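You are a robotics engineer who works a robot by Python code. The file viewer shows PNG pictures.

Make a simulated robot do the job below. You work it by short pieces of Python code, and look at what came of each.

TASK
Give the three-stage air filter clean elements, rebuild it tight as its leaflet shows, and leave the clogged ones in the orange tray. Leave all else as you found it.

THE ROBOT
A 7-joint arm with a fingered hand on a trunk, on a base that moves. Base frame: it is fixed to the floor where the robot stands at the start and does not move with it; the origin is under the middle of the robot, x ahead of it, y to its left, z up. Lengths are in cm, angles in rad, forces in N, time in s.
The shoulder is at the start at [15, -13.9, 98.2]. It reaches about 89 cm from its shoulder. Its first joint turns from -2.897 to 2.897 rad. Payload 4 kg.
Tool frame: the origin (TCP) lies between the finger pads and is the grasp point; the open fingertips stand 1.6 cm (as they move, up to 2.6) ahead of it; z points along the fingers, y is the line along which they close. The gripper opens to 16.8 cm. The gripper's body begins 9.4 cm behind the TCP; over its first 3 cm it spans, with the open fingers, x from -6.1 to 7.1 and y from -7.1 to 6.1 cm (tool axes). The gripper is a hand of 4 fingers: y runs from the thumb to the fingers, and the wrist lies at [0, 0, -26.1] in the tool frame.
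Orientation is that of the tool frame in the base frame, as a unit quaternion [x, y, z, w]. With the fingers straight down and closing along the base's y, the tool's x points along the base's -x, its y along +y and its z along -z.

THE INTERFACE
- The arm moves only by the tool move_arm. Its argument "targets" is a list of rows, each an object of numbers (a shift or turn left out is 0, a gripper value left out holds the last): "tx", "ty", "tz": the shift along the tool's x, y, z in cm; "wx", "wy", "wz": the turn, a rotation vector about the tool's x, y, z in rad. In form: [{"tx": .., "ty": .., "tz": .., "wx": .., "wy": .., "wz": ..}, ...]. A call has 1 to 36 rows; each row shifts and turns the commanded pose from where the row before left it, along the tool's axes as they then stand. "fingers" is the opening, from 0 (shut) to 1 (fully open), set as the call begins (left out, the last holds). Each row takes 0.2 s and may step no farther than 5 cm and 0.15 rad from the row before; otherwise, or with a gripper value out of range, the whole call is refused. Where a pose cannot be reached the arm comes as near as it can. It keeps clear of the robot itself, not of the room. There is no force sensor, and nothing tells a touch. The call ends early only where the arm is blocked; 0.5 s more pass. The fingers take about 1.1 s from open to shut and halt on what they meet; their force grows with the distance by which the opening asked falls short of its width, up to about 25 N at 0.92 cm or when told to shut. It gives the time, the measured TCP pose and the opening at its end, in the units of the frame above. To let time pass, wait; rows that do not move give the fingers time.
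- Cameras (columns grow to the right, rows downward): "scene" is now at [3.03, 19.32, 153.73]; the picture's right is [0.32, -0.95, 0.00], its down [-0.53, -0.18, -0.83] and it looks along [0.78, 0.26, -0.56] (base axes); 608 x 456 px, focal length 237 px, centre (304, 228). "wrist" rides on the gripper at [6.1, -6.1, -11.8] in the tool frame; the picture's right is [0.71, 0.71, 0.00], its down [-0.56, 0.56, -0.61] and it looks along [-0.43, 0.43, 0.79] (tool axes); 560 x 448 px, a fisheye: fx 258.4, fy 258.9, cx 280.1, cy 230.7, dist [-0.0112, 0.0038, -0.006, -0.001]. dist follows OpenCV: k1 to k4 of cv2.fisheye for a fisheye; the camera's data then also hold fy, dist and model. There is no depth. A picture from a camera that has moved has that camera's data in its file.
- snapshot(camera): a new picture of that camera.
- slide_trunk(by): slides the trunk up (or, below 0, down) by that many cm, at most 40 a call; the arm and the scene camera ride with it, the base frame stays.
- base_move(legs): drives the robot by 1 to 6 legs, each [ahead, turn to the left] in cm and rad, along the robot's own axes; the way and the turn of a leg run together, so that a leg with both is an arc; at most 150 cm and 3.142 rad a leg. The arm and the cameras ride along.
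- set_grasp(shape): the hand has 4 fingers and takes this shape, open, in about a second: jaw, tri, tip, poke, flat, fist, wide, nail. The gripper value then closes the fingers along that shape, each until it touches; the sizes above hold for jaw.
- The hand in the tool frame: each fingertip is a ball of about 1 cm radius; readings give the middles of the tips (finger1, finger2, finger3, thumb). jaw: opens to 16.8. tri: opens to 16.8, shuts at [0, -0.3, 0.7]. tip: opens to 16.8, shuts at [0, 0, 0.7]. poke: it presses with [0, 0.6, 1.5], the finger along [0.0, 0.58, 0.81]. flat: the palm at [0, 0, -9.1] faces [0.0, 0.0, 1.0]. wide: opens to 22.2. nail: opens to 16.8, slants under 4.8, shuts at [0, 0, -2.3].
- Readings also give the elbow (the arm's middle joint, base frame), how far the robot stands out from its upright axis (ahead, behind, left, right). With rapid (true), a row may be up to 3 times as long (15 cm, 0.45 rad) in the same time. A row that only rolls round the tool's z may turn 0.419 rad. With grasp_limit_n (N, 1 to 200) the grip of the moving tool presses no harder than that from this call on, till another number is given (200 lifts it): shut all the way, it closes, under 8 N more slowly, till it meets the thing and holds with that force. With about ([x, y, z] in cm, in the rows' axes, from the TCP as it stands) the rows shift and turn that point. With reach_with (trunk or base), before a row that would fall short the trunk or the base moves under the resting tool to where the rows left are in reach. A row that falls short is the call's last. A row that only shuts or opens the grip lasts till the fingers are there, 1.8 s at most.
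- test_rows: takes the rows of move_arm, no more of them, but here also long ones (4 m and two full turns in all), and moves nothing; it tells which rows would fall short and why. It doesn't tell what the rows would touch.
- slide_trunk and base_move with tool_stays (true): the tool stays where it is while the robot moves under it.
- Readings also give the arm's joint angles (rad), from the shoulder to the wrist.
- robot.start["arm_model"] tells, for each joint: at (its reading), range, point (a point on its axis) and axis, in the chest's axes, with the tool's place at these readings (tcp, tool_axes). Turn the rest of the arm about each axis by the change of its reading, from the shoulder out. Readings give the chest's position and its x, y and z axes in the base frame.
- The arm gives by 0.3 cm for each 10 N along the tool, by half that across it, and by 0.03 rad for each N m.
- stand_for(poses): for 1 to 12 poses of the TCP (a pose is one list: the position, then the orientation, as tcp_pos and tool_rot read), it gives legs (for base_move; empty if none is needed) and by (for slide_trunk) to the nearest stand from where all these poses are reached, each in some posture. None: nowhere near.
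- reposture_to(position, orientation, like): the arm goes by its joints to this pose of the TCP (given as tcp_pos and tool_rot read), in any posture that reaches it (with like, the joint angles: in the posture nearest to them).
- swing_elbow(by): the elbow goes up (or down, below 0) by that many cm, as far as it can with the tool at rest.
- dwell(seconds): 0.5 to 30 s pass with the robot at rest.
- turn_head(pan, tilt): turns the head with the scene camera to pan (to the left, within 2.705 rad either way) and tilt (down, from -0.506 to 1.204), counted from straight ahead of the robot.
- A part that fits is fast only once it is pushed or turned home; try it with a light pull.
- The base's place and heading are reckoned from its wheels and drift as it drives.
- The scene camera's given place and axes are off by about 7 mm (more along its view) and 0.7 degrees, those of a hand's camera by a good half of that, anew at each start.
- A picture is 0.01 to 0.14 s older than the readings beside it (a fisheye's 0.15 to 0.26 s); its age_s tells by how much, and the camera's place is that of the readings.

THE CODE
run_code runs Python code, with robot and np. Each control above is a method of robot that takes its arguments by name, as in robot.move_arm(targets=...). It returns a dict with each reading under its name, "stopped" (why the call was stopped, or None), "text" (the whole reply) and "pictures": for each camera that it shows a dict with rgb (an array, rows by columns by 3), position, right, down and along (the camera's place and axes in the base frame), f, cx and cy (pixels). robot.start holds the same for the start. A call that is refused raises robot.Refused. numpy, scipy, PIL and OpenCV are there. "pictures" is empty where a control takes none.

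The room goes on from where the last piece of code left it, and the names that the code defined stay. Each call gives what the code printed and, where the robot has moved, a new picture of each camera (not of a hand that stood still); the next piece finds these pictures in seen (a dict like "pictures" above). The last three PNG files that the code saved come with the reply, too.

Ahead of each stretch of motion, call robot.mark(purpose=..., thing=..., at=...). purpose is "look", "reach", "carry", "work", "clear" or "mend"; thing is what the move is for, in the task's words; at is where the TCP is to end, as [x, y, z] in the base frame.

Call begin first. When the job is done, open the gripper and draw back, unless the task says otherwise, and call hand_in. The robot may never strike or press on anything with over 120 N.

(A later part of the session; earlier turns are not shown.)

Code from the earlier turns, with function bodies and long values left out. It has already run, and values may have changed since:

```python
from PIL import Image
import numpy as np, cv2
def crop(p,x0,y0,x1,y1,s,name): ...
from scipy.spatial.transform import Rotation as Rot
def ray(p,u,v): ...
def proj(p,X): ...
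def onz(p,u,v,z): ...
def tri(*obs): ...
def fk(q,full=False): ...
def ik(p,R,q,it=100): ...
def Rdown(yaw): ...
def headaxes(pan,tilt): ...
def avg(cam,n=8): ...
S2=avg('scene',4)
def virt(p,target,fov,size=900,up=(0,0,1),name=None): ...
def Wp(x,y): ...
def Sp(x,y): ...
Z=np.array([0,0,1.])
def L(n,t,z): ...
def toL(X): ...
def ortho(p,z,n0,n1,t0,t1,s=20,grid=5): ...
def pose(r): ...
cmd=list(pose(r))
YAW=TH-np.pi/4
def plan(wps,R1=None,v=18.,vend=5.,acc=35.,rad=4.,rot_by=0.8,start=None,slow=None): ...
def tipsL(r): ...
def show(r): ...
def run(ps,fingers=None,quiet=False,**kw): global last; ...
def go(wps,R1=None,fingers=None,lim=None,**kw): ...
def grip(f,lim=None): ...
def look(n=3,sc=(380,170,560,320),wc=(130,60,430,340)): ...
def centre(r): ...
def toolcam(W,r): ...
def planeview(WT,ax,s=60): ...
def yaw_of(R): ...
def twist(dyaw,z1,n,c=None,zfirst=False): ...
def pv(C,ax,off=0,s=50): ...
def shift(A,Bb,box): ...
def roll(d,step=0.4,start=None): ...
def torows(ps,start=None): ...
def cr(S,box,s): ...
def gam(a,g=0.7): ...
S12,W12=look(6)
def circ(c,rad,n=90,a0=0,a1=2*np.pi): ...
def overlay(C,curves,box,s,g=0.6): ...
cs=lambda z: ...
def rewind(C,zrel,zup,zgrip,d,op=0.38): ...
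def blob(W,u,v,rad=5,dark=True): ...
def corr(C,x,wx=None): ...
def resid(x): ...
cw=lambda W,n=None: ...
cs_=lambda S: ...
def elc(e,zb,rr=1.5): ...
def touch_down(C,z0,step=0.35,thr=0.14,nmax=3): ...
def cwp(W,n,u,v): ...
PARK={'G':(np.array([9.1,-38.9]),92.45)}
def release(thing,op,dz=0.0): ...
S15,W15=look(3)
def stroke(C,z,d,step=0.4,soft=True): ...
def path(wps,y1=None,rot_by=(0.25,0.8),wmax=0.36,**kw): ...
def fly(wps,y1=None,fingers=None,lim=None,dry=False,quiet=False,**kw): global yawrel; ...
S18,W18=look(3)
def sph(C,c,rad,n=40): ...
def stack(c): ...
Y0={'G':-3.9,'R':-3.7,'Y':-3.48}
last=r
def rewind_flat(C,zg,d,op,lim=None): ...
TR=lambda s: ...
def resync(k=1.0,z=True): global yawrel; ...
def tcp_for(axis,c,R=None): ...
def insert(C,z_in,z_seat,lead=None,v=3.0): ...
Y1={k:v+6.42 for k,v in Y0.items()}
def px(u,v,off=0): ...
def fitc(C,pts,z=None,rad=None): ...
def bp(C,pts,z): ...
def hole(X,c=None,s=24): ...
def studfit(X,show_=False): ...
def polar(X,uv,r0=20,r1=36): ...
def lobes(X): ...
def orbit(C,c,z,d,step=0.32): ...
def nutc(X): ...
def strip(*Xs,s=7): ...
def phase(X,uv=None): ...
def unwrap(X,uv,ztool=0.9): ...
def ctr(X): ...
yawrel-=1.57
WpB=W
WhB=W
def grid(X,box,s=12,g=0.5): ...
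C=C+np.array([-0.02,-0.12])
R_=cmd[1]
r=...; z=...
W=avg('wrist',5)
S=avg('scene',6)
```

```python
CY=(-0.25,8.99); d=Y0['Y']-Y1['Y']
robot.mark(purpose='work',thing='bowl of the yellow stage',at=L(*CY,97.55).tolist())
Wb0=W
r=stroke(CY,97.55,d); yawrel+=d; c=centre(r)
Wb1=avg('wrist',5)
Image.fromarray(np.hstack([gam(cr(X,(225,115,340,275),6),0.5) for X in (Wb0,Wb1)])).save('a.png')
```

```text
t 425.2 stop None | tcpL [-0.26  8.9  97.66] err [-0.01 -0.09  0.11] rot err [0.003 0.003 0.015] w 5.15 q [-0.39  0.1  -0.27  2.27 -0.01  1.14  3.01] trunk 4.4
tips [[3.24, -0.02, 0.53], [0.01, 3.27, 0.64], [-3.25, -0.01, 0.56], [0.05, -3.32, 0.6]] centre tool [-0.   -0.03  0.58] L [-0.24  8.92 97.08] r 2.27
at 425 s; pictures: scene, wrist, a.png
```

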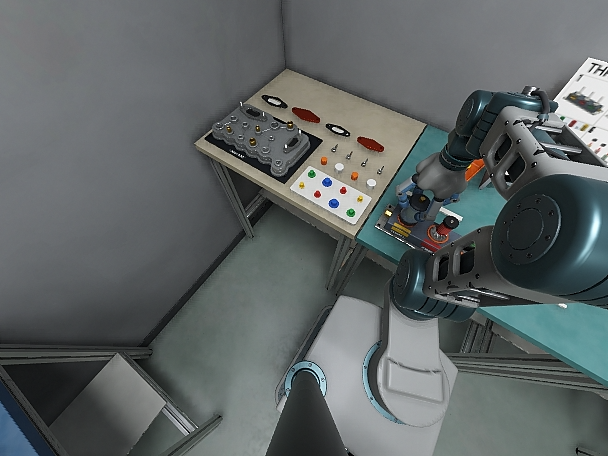

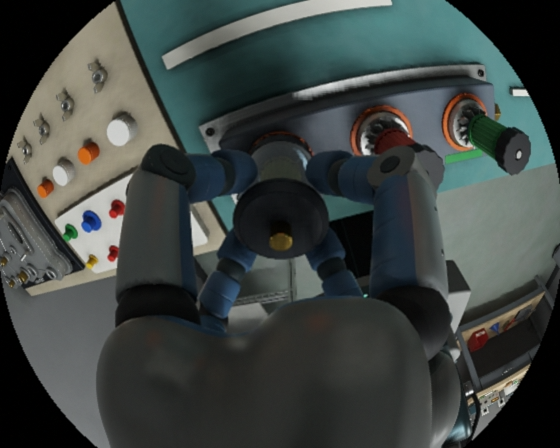

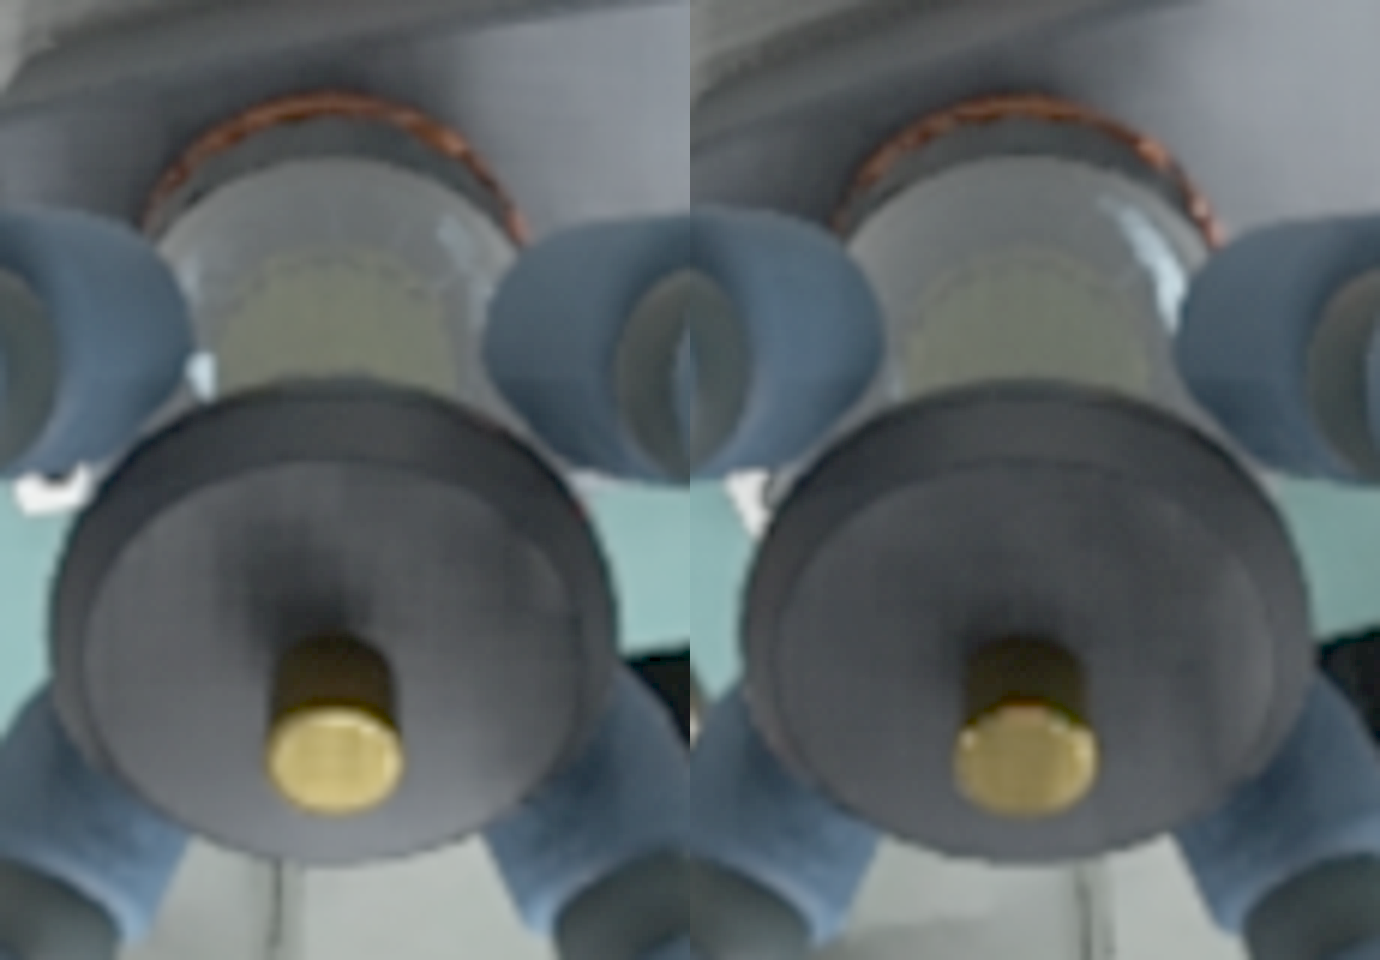

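```python
robot.mark(purpose='work',thing='bowl of the yellow stage',at=L(*CY,96.85).tolist())
p0=L(*CY,97.6); ps=[(p0,cmd[1]),(p0,cmd[1])]+roll(-d,start=(p0,cmd[1])); ps+=[(L(*CY,97.0),ps[-1][1])]
run(ps,0.385,quiet=True); yawrel-=d
r=grip(0.0,25); c=centre(r)
Wb2=avg('wrist',5)
r=stroke(CY,96.85,d); yawrel+=d; c=centre(r)
Wb3=avg('wrist',5)
Image.fromarray(np.hstack([gam(cr(X,(225,115,340,275),6),0.5) for X in (Wb2,Wb3)])).save('a.png')
```

```text
t 431.7 stop None | tcpL [-0.33  8.99 97.01] err [-0.08  0.    0.01] rot err [0.004 0.002 0.014] w 5.28 q [ 0.38 -1.08 -0.03  2.06 -0.    1.11 -3.  ] trunk 4.4
tips [[3.28, 0.04, 0.62], [0.04, 3.18, 0.55], [-3.31, -0.03, 0.61], [-0.04, -3.47, 0.5]] centre tool [-0.01 -0.15  0.57] L [-0.22  9.09 96.44] r 2.31
t 435.8 stop None | tcpL [-0.41  8.95 96.81] err [-0.16 -0.04 -0.04] rot err [-0.003  0.003  0.012] w 5.32 q [-0.42  0.13 -0.26  2.29  0.    1.11  2.99] trunk 4.4
tips [[3.28, 0.04, 0.62], [0.04, 3.18, 0.55], [-3.31, -0.03, 0.61], [-0.01, -3.42, 0.54]] centre tool [-0.01 -0.12  0.58] L [-0.31  9.02 96.23] r 2.3
at 436 s; pictures: scene, wrist, a.png
```

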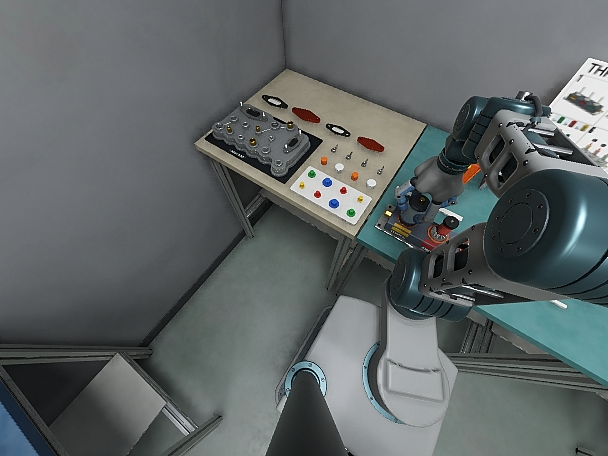

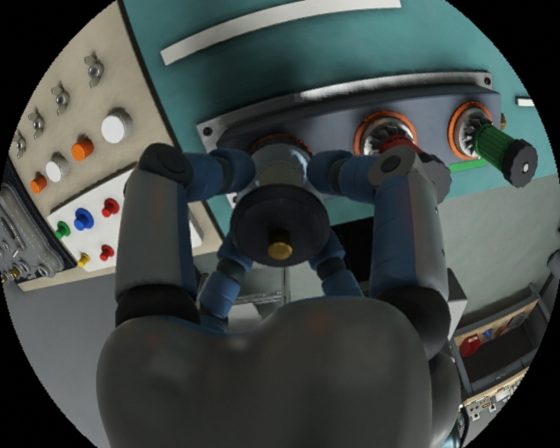

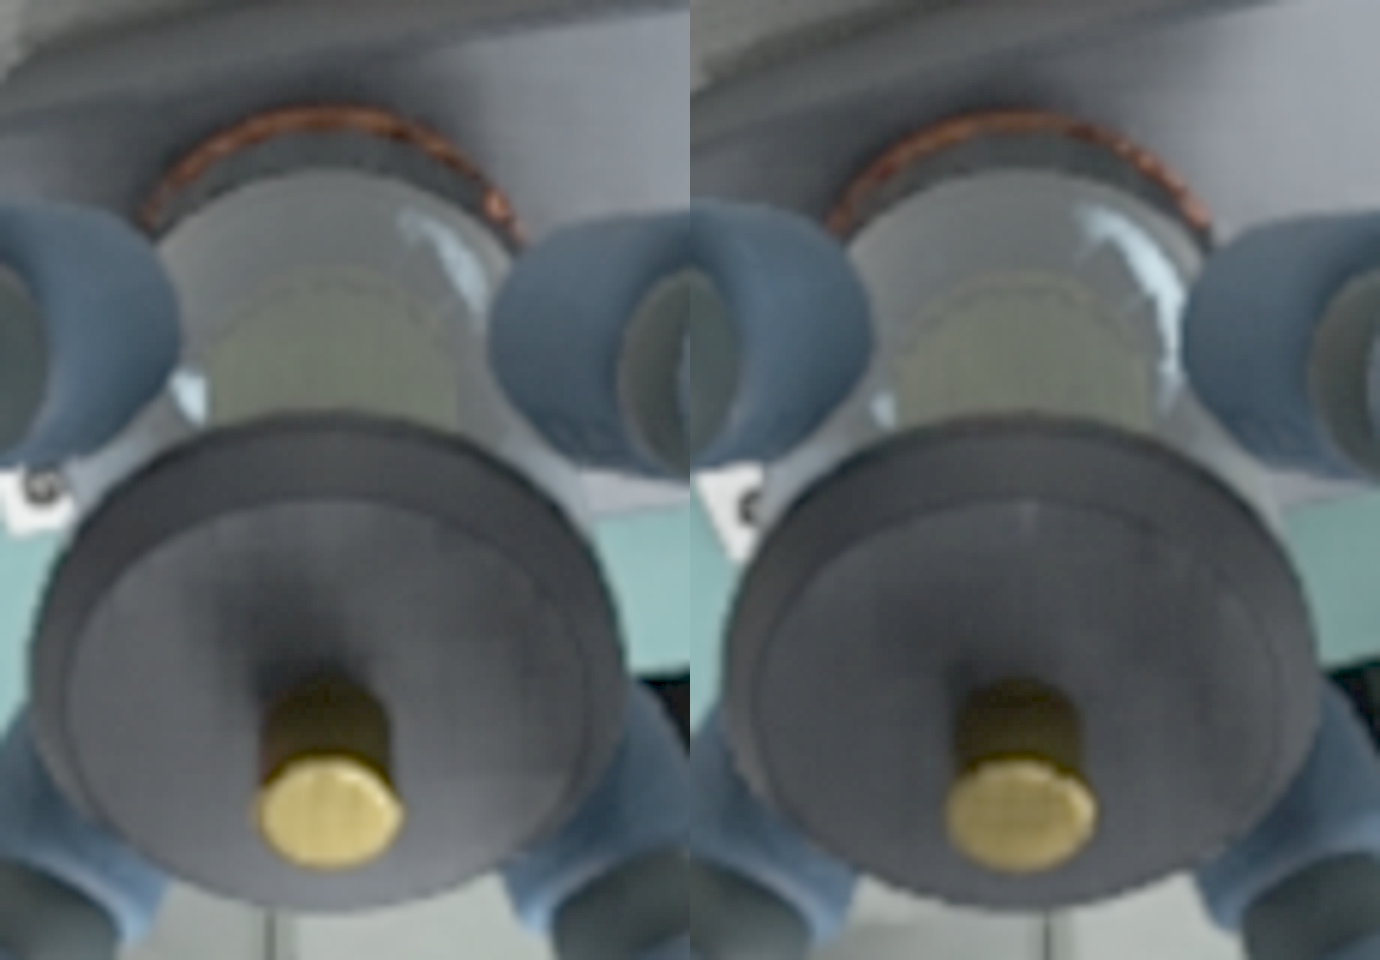

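```python
def yerr(r):
    p,R=pose(r); return Rot.from_matrix(R@cmd[1].T).as_rotvec()[2]
def snug(ymin,step=0.6,thr=0.016,pics=None):
    global yawrel
    e0=yerr(last)
    while yawrel-step>=ymin-1e-6:
        r=run(roll(-step,step=0.3)); yawrel-=step
        if pics is not None: pics.append(avg('wrist',3))
        if yerr(r)-e0>thr or r['stopped']: print('resists',round(yerr(r)-e0,3)); return r,True
    return r,False
robot.mark(purpose='work',thing='bowl of the yellow stage',at=L(*CY,96.8).tolist())
r=rewind_flat(CY,96.85,3.6,0.385,25); yawrel+=3.6; c=centre(r)
Wb4=avg('wrist',5); pics=[]
r,ok=snug(Y0['Y'],pics=pics); c=centre(r)
Image.fromarray(np.vstack([gam(cr(X,(240,125,325,160),10),0.5) for X in [Wb4]+pics[-3:]])).save('a.png')
```

```text
t 440.2 stop None | tcpL [-0.24  9.01 96.88] err [0.01 0.02 0.03] rot err [ 0.002 -0.008  0.016] w 4.96 q [ 0.06 -0.64 -0.19  2.22  0.    1.1  -0.31] trunk 4.4
tips [[3.35, 0.03, 0.59], [0.02, 3.42, 0.65], [-3.38, 0.02, 0.63], [0.0, -3.33, 0.56]] centre tool [-0.01  0.05  0.61] L [-0.2   9.04 96.27] r 2.37
t 441.1 stop None | tcpL [-0.34  9.   96.81] err [-0.09  0.01 -0.04] rot err [-0.    -0.008  0.06 ] w 5.01 q [-0.02 -0.52 -0.22  2.25  0.    1.1   0.2 ] trunk 4.4
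resists 0.044
tips [[3.35, 0.03, 0.59], [0.06, 3.24, 0.65], [-3.38, 0.02, 0.63], [0.0, -3.33, 0.56]] centre tool [-0.02 -0.04  0.61] L [-0.37  8.97 96.2 ] r 2.33
at 441 s; pictures: scene, wrist, a.png
```

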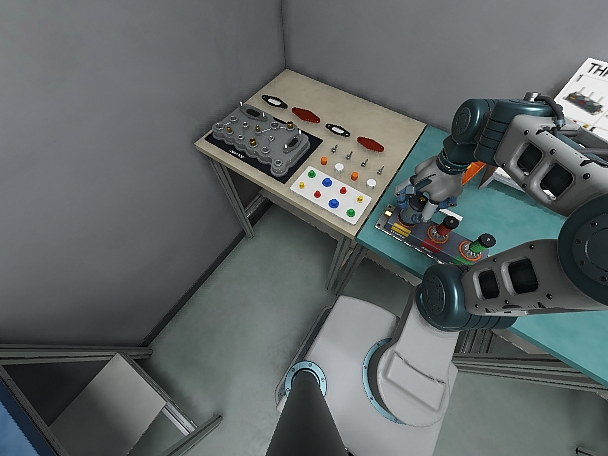

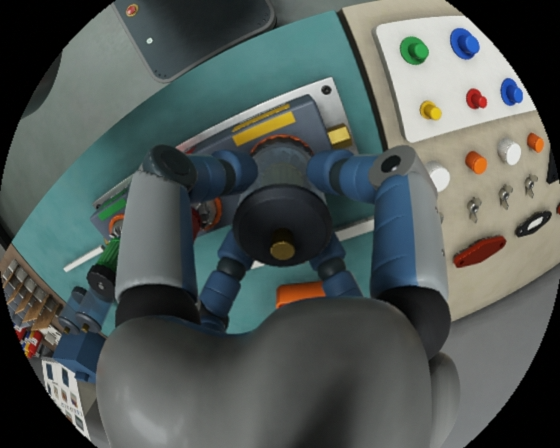

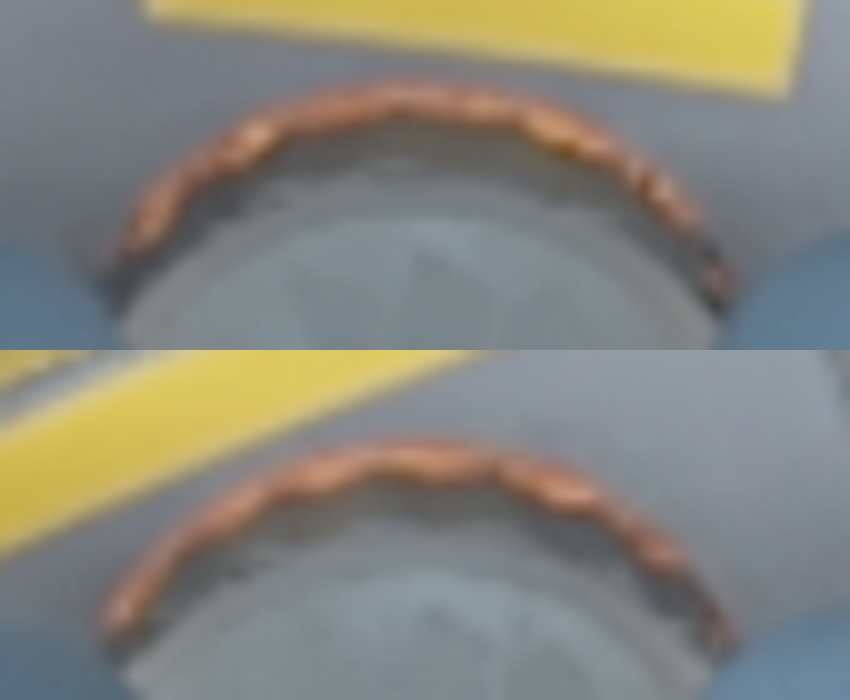

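```python
def pull(thing,dz=0.5):
    global yawrel
    e=yerr(last)-0.016; yawrel+=e; R=Rdown(YAW+yawrel); z0=last['tcp_pos'][2]; p=cmd[0]+dz*Z
    robot.mark(purpose='work',thing=thing,at=p.tolist())
    r=run([(cmd[0]+0.5*dz*Z,R),(p,R),(p,R)]); print('rose',round(r['tcp_pos'][2]-z0,2)); return r
r=pull('bowl of the yellow stage')
W=avg('wrist',4); S=avg('scene',6)
Image.fromarray(np.vstack([gam(cr(X,(240,125,325,160),10),0.5) for X in (pics[-1],W)])).save('a.png')
Image.fromarray(np.hstack([gam(cr(X,(385,180,445,240),12),0.8) for X in (S2,S)])).save('b.png')
Cs=cs_(S)
Image.fromarray(overlay(Cs,[circ(L(*PARK[k][0],93.1),2.6,40) for k in 'RG']+[circ(L(*PARK[k][0],84.7),2.75,40) for k in 'RG'],(520,240,608,310),12,0.8)).save('c.png')
```

```text
t 441.8 stop None | tcpL [-0.34  9.   96.85] err [-0.09  0.01 -0.5 ] rot err [ 0.001 -0.007  0.042] w 4.99 q [-0.02 -0.52 -0.22  2.25  0.01  1.1   0.18] trunk 4.4
rose 0.04
at 442 s; pictures: scene, wrist, a.png, b.png, c.png
```

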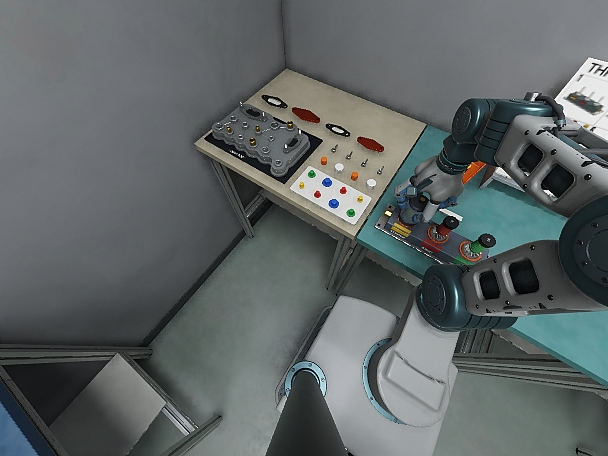

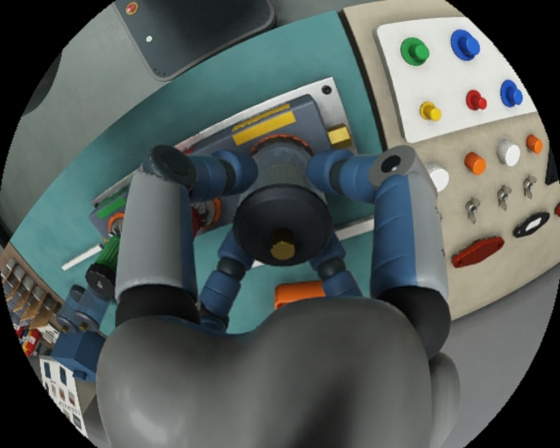

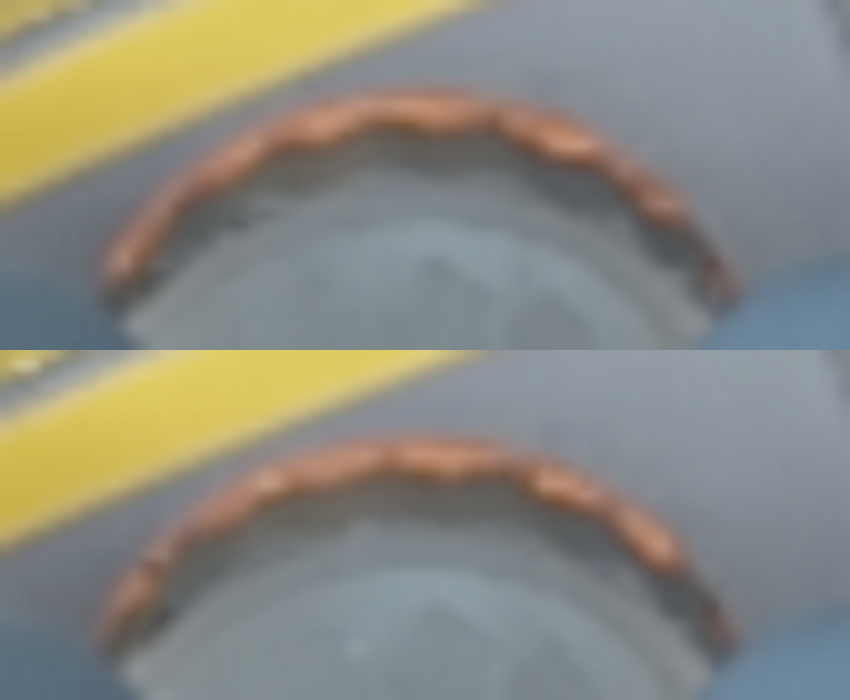

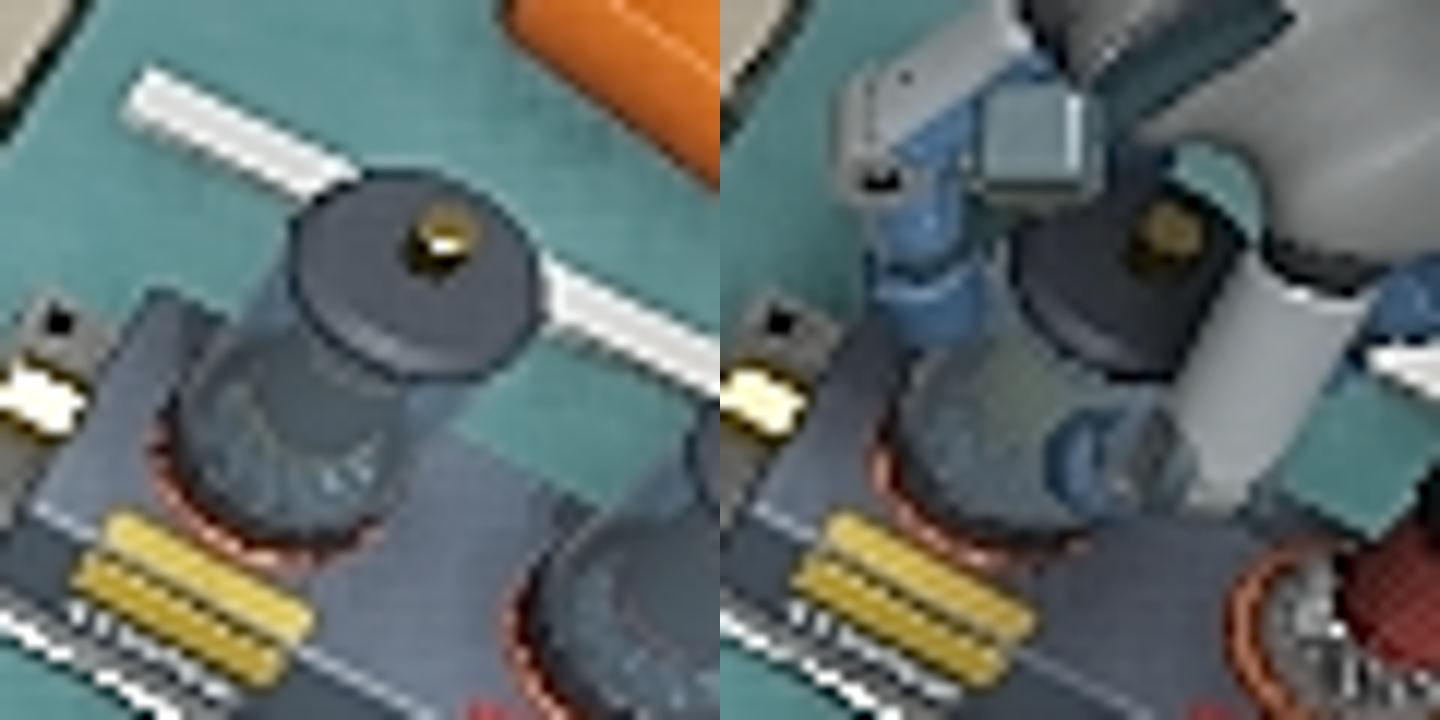

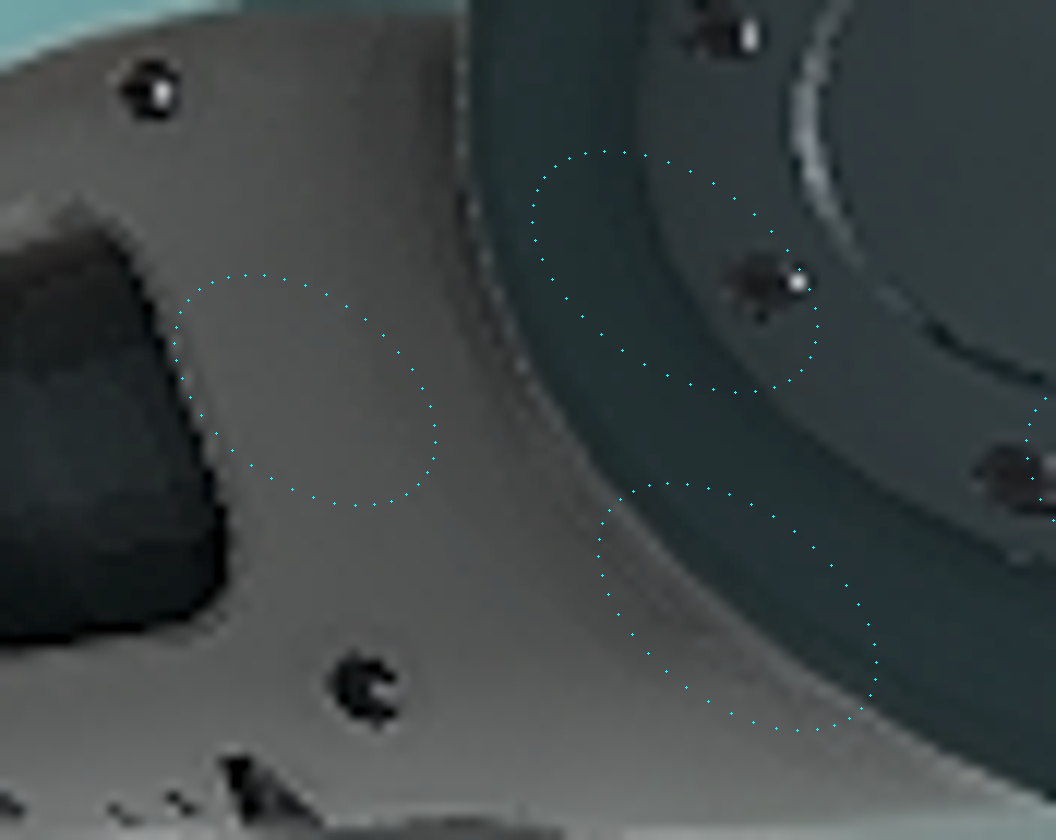

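```python
release('bowl of the yellow stage',0.45,dz=-0.2)
PB=PARK['R'][0]+np.array([-0.1,-0.05])
robot.mark(purpose='reach',thing='bowl of the red stage',at=L(*PB,92.2).tolist())
r=fly([L(*CY,103),L(6,-10,103.5),L(*PB,102),L(*PB,92.2)],y1=0.0,rad=[3,8,4],rot_by=(0.2,0.7),vend=4,slow=(0,3,9))
W=avg('wrist',3)
r=grip(0.0,25); cB=centre(r)
WpB2=avg('wrist',5)
Image.fromarray(np.hstack([gam(cr(X,(200,120,360,290),5),0.6) for X in (WpB,WpB2)])).save('a.png')
```

```text
t 446.2 stop None | tcpL [  9.66 -30.04  92.32] err [0.76 0.01 0.12] rot err [-0.001 -0.004  0.014] w 7.64 q [ 0.74 -0.34  0.3   1.82  0.    1.01 -1.17] trunk 4.4
t 447.5 stop None | tcpL [  9.68 -30.02  92.32] err [0.78 0.03 0.12] rot err [-0.002 -0.006  0.014] w 5.55 q [ 0.74 -0.34  0.3   1.82  0.    1.01 -1.17] trunk 4.4
tips [[3.73, 0.0, 0.74], [-0.02, 3.2, 0.7], [-3.43, 0.03, 0.71], [0.09, -3.96, 0.62]] centre tool [ 0.15 -0.38  0.69] L [  9.31 -30.19  91.63] r 2.59
at 447 s; pictures: scene, wrist, a.png
```

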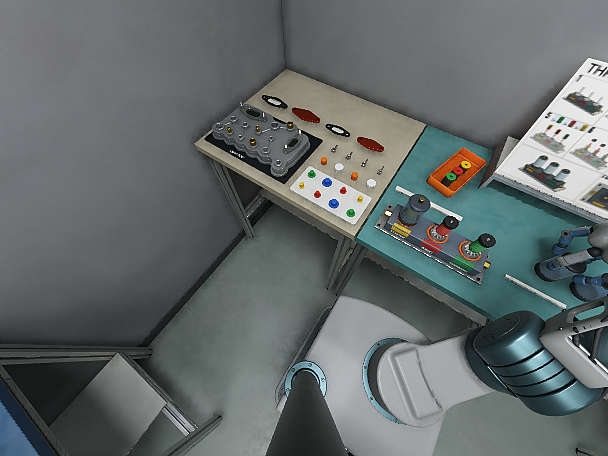

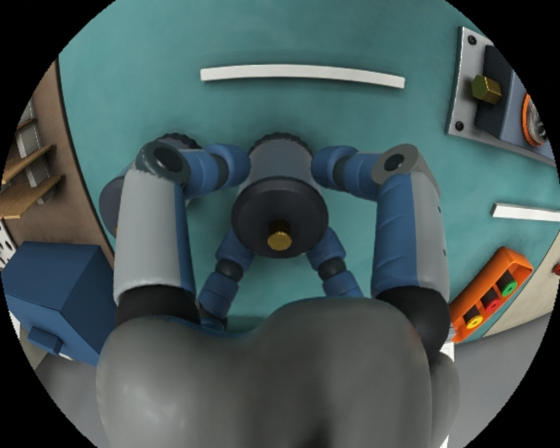

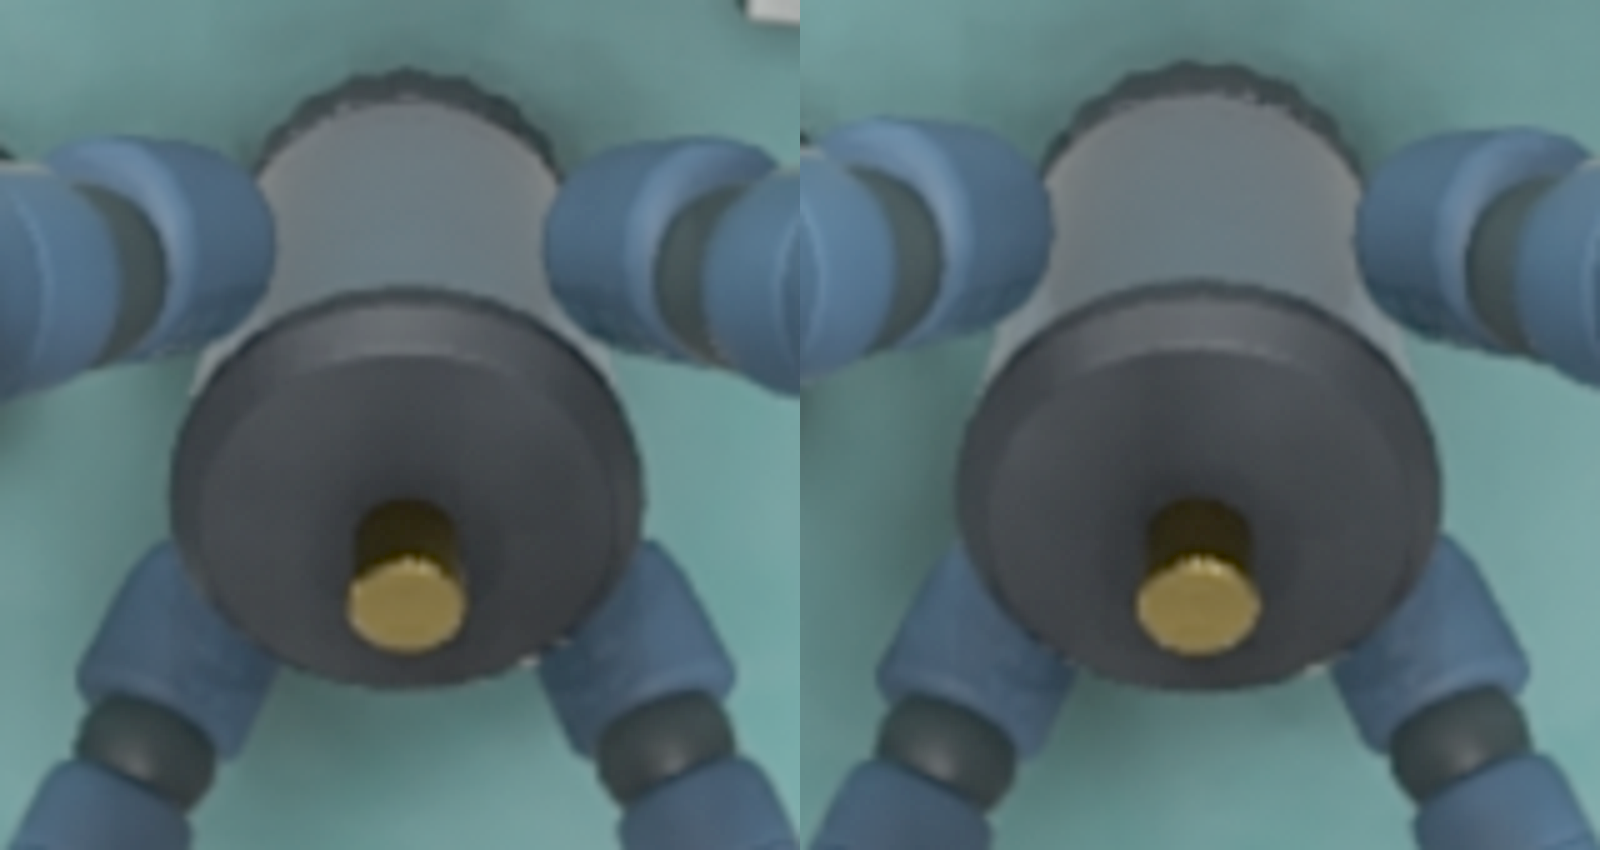

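```python
resync(1.0,z=False); print(toL(cmd[0]),yawrel)
C=tcp_for((-0.12,0.0),np.array([0.1,-0.22,0]),Rdown(YAW+Y1['R'])); print(C)
p=toL(cmd[0])
robot.mark(purpose='carry',thing='bowl of the red stage',at=L(*C,97.7).tolist())
r=fly([L(p[0],p[1],101),L(8,-21,107.5),L(*C,108),L(*C,105.2)],y1=Y1['R'],rad=[5,8,2.5],rot_by=(0.2,0.85),slow=(1.0,0.8,4),vend=3)
c=centre(r)
WhB2=avg('wrist',6); S=avg('scene',6)
Image.fromarray(np.hstack([gam(cr(X,(225,105,340,275),7),0.55) for X in (WhB,WhB2)])).save('a.png')
```

```text
[  9.68 -30.02  92.2 ] 0.01411939146459632
[-0.36118421  0.01517163]
t 451.0 stop None | tcpL [ -0.56  -0.01 105.32] err [-0.2  -0.03  0.12] rot err [ 0.001 -0.004  0.001] w 5.42 q [ 0.57 -1.08 -0.2   1.94 -0.01  1.4  -2.96] trunk 4.4
tips [[3.38, 0.0, 0.63], [0.04, 2.96, 0.63], [-3.07, -0.05, 0.59], [-0.1, -3.69, 0.46]] centre tool [ 0.16 -0.37  0.58] L [ -0.15  -0.02 104.74] r 2.29
at 451 s; pictures: scene, wrist, a.png
```

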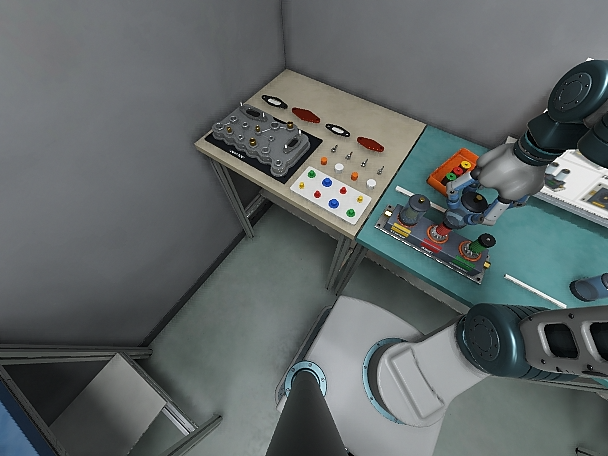

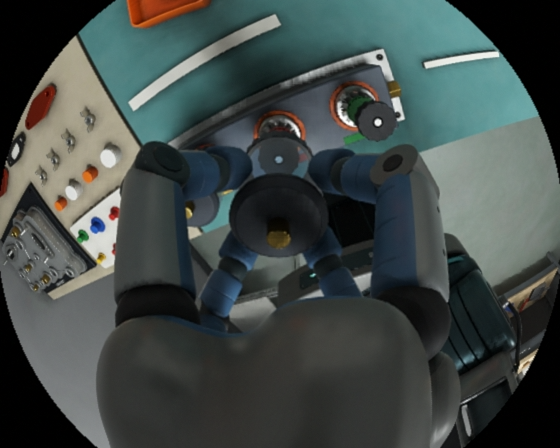

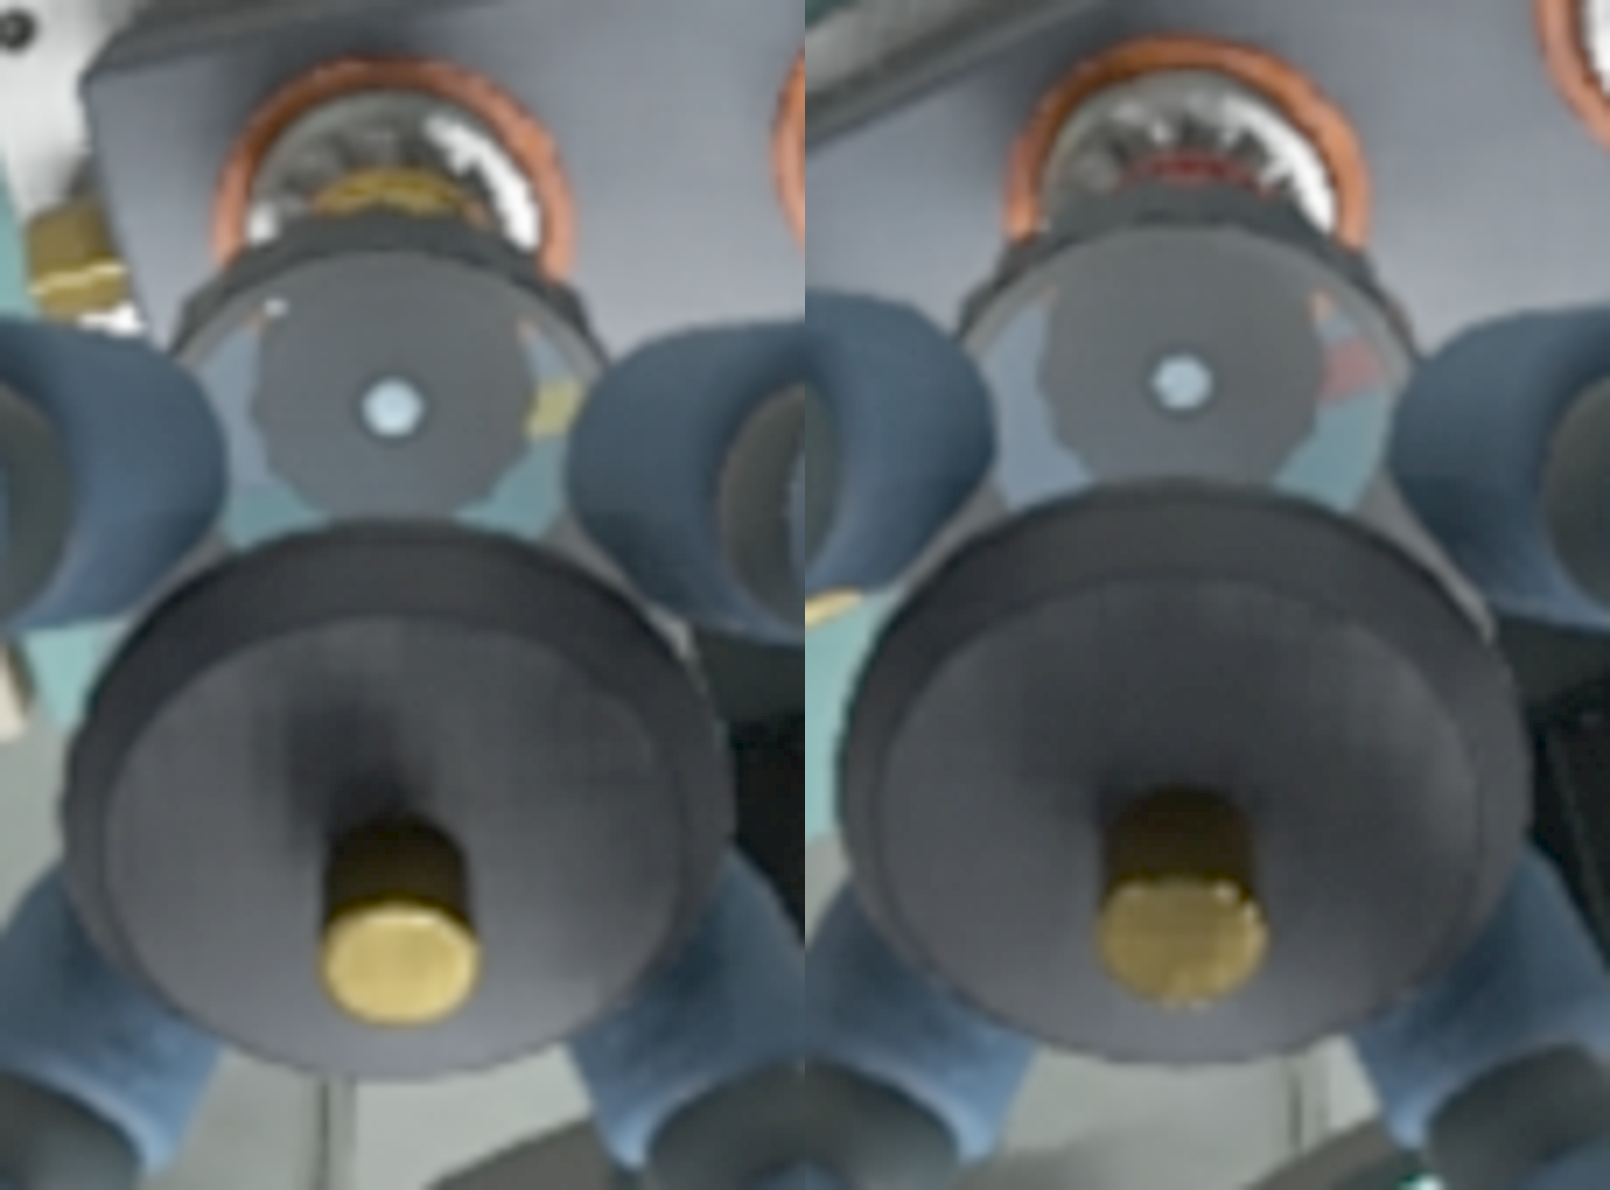

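```python
C=C+np.array([-0.01,0.05])
r=fly([L(*C,102),L(*C,98.55)],v=7,vend=2.5,rad=0.5,slow=(0,1.2,2.5)); c=centre(r)
W=avg('wrist',5); S=avg('scene',6)
Image.fromarray(np.hstack([gam(cr(X,(235,115,330,175),9),0.5) for X in (Wb0,W)])).save('a.png')
Image.fromarray(gam(cr(S,(395,180,485,255),12),0.8)).save('b.png')
```

```text
t 452.9 stop None | tcpL [-0.48  0.   98.59] err [-0.11 -0.07  0.04] rot err [ 0.004 -0.001 -0.   ] w 5.42 q [ 0.59 -1.1  -0.15  2.13 -0.    1.16 -2.95] trunk 4.4
tips [[3.38, 0.0, 0.63], [0.04, 2.96, 0.63], [-3.07, -0.05, 0.59], [-0.1, -3.69, 0.46]] centre tool [ 0.16 -0.37  0.58] L [-0.07 -0.01 98.01] r 2.29
at 453 s; pictures: scene, wrist, a.png, b.png
```

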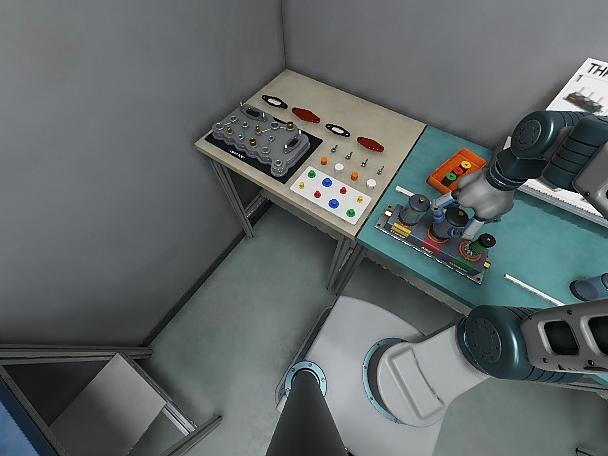

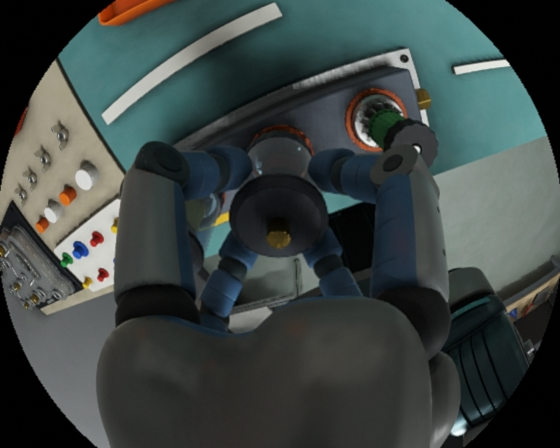

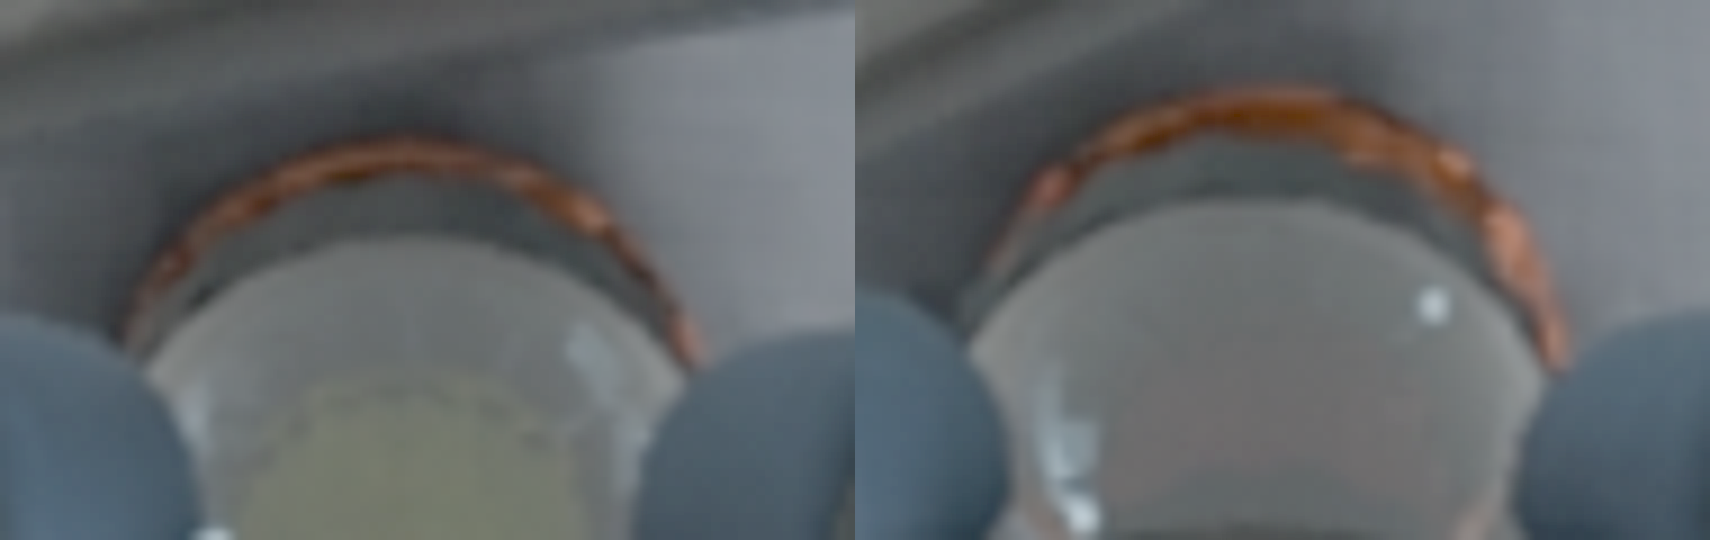

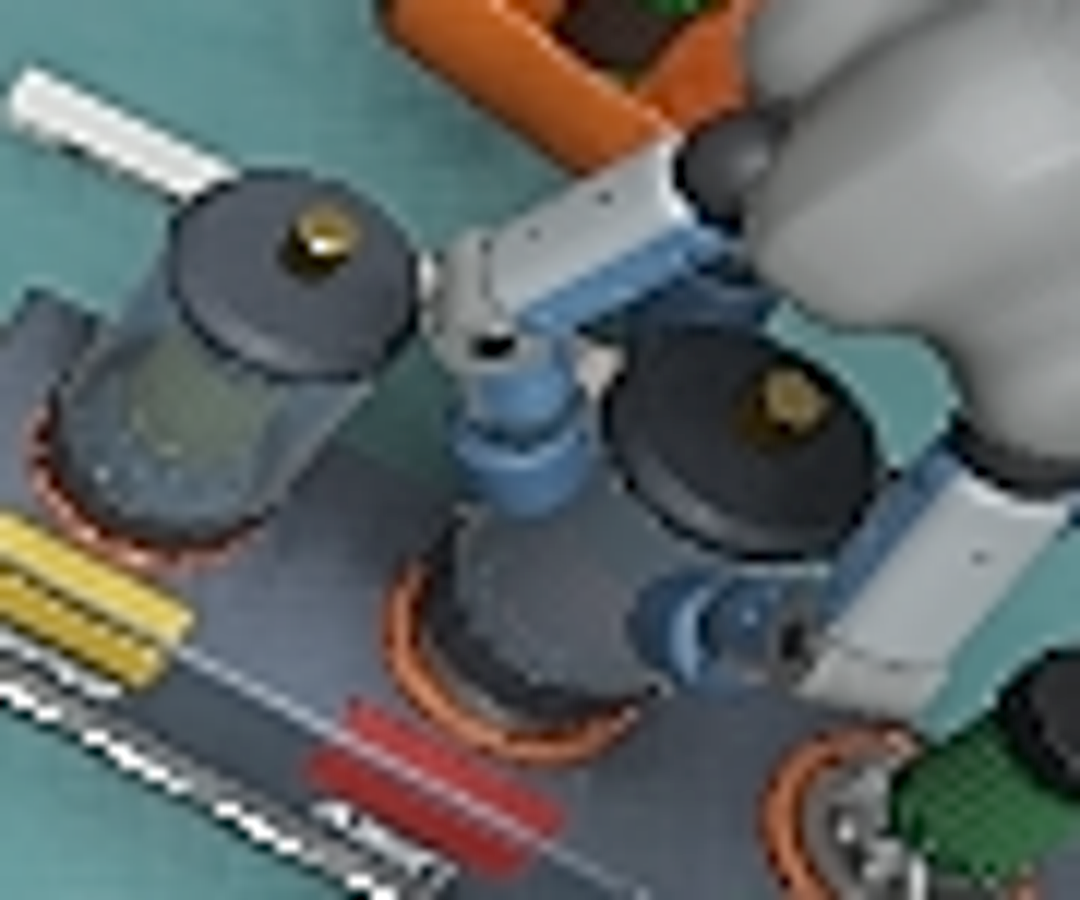

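```python
C=C+np.array([-0.09,-0.10]); R_=cmd[1]
r=run([(L(*C,98.4),R_),(L(*C,98.05),R_),(L(*C,97.75),R_),(L(*C,97.45),R_)]); c=centre(r)
Wr0=avg('wrist',5); S=avg('scene',6)
Image.fromarray(np.hstack([gam(cr(X,(235,115,330,175),9),0.5) for X in (Wb0,Wr0)])).save('a.png')
Image.fromarray(np.hstack([gam(cr(X,(415,190,480,250),12),0.8) for X in (S2,S)])).save('b.png')
```

```text
t 454.2 stop None | tcpL [-0.59 -0.03 97.62] err [-0.13  0.    0.17] rot err [ 0.004 -0.007 -0.002] w 5.47 q [ 0.59 -1.11 -0.14  2.15 -0.    1.12 -2.95] trunk 4.4
tips [[3.38, 0.0, 0.63], [0.02, 2.78, 0.6], [-3.1, 0.0, 0.47], [-0.1, -3.69, 0.46]] centre tool [ 0.14 -0.46  0.54] L [-0.11  0.01 97.08] r 2.26
at 454 s; pictures: scene, wrist, a.png, b.png
```

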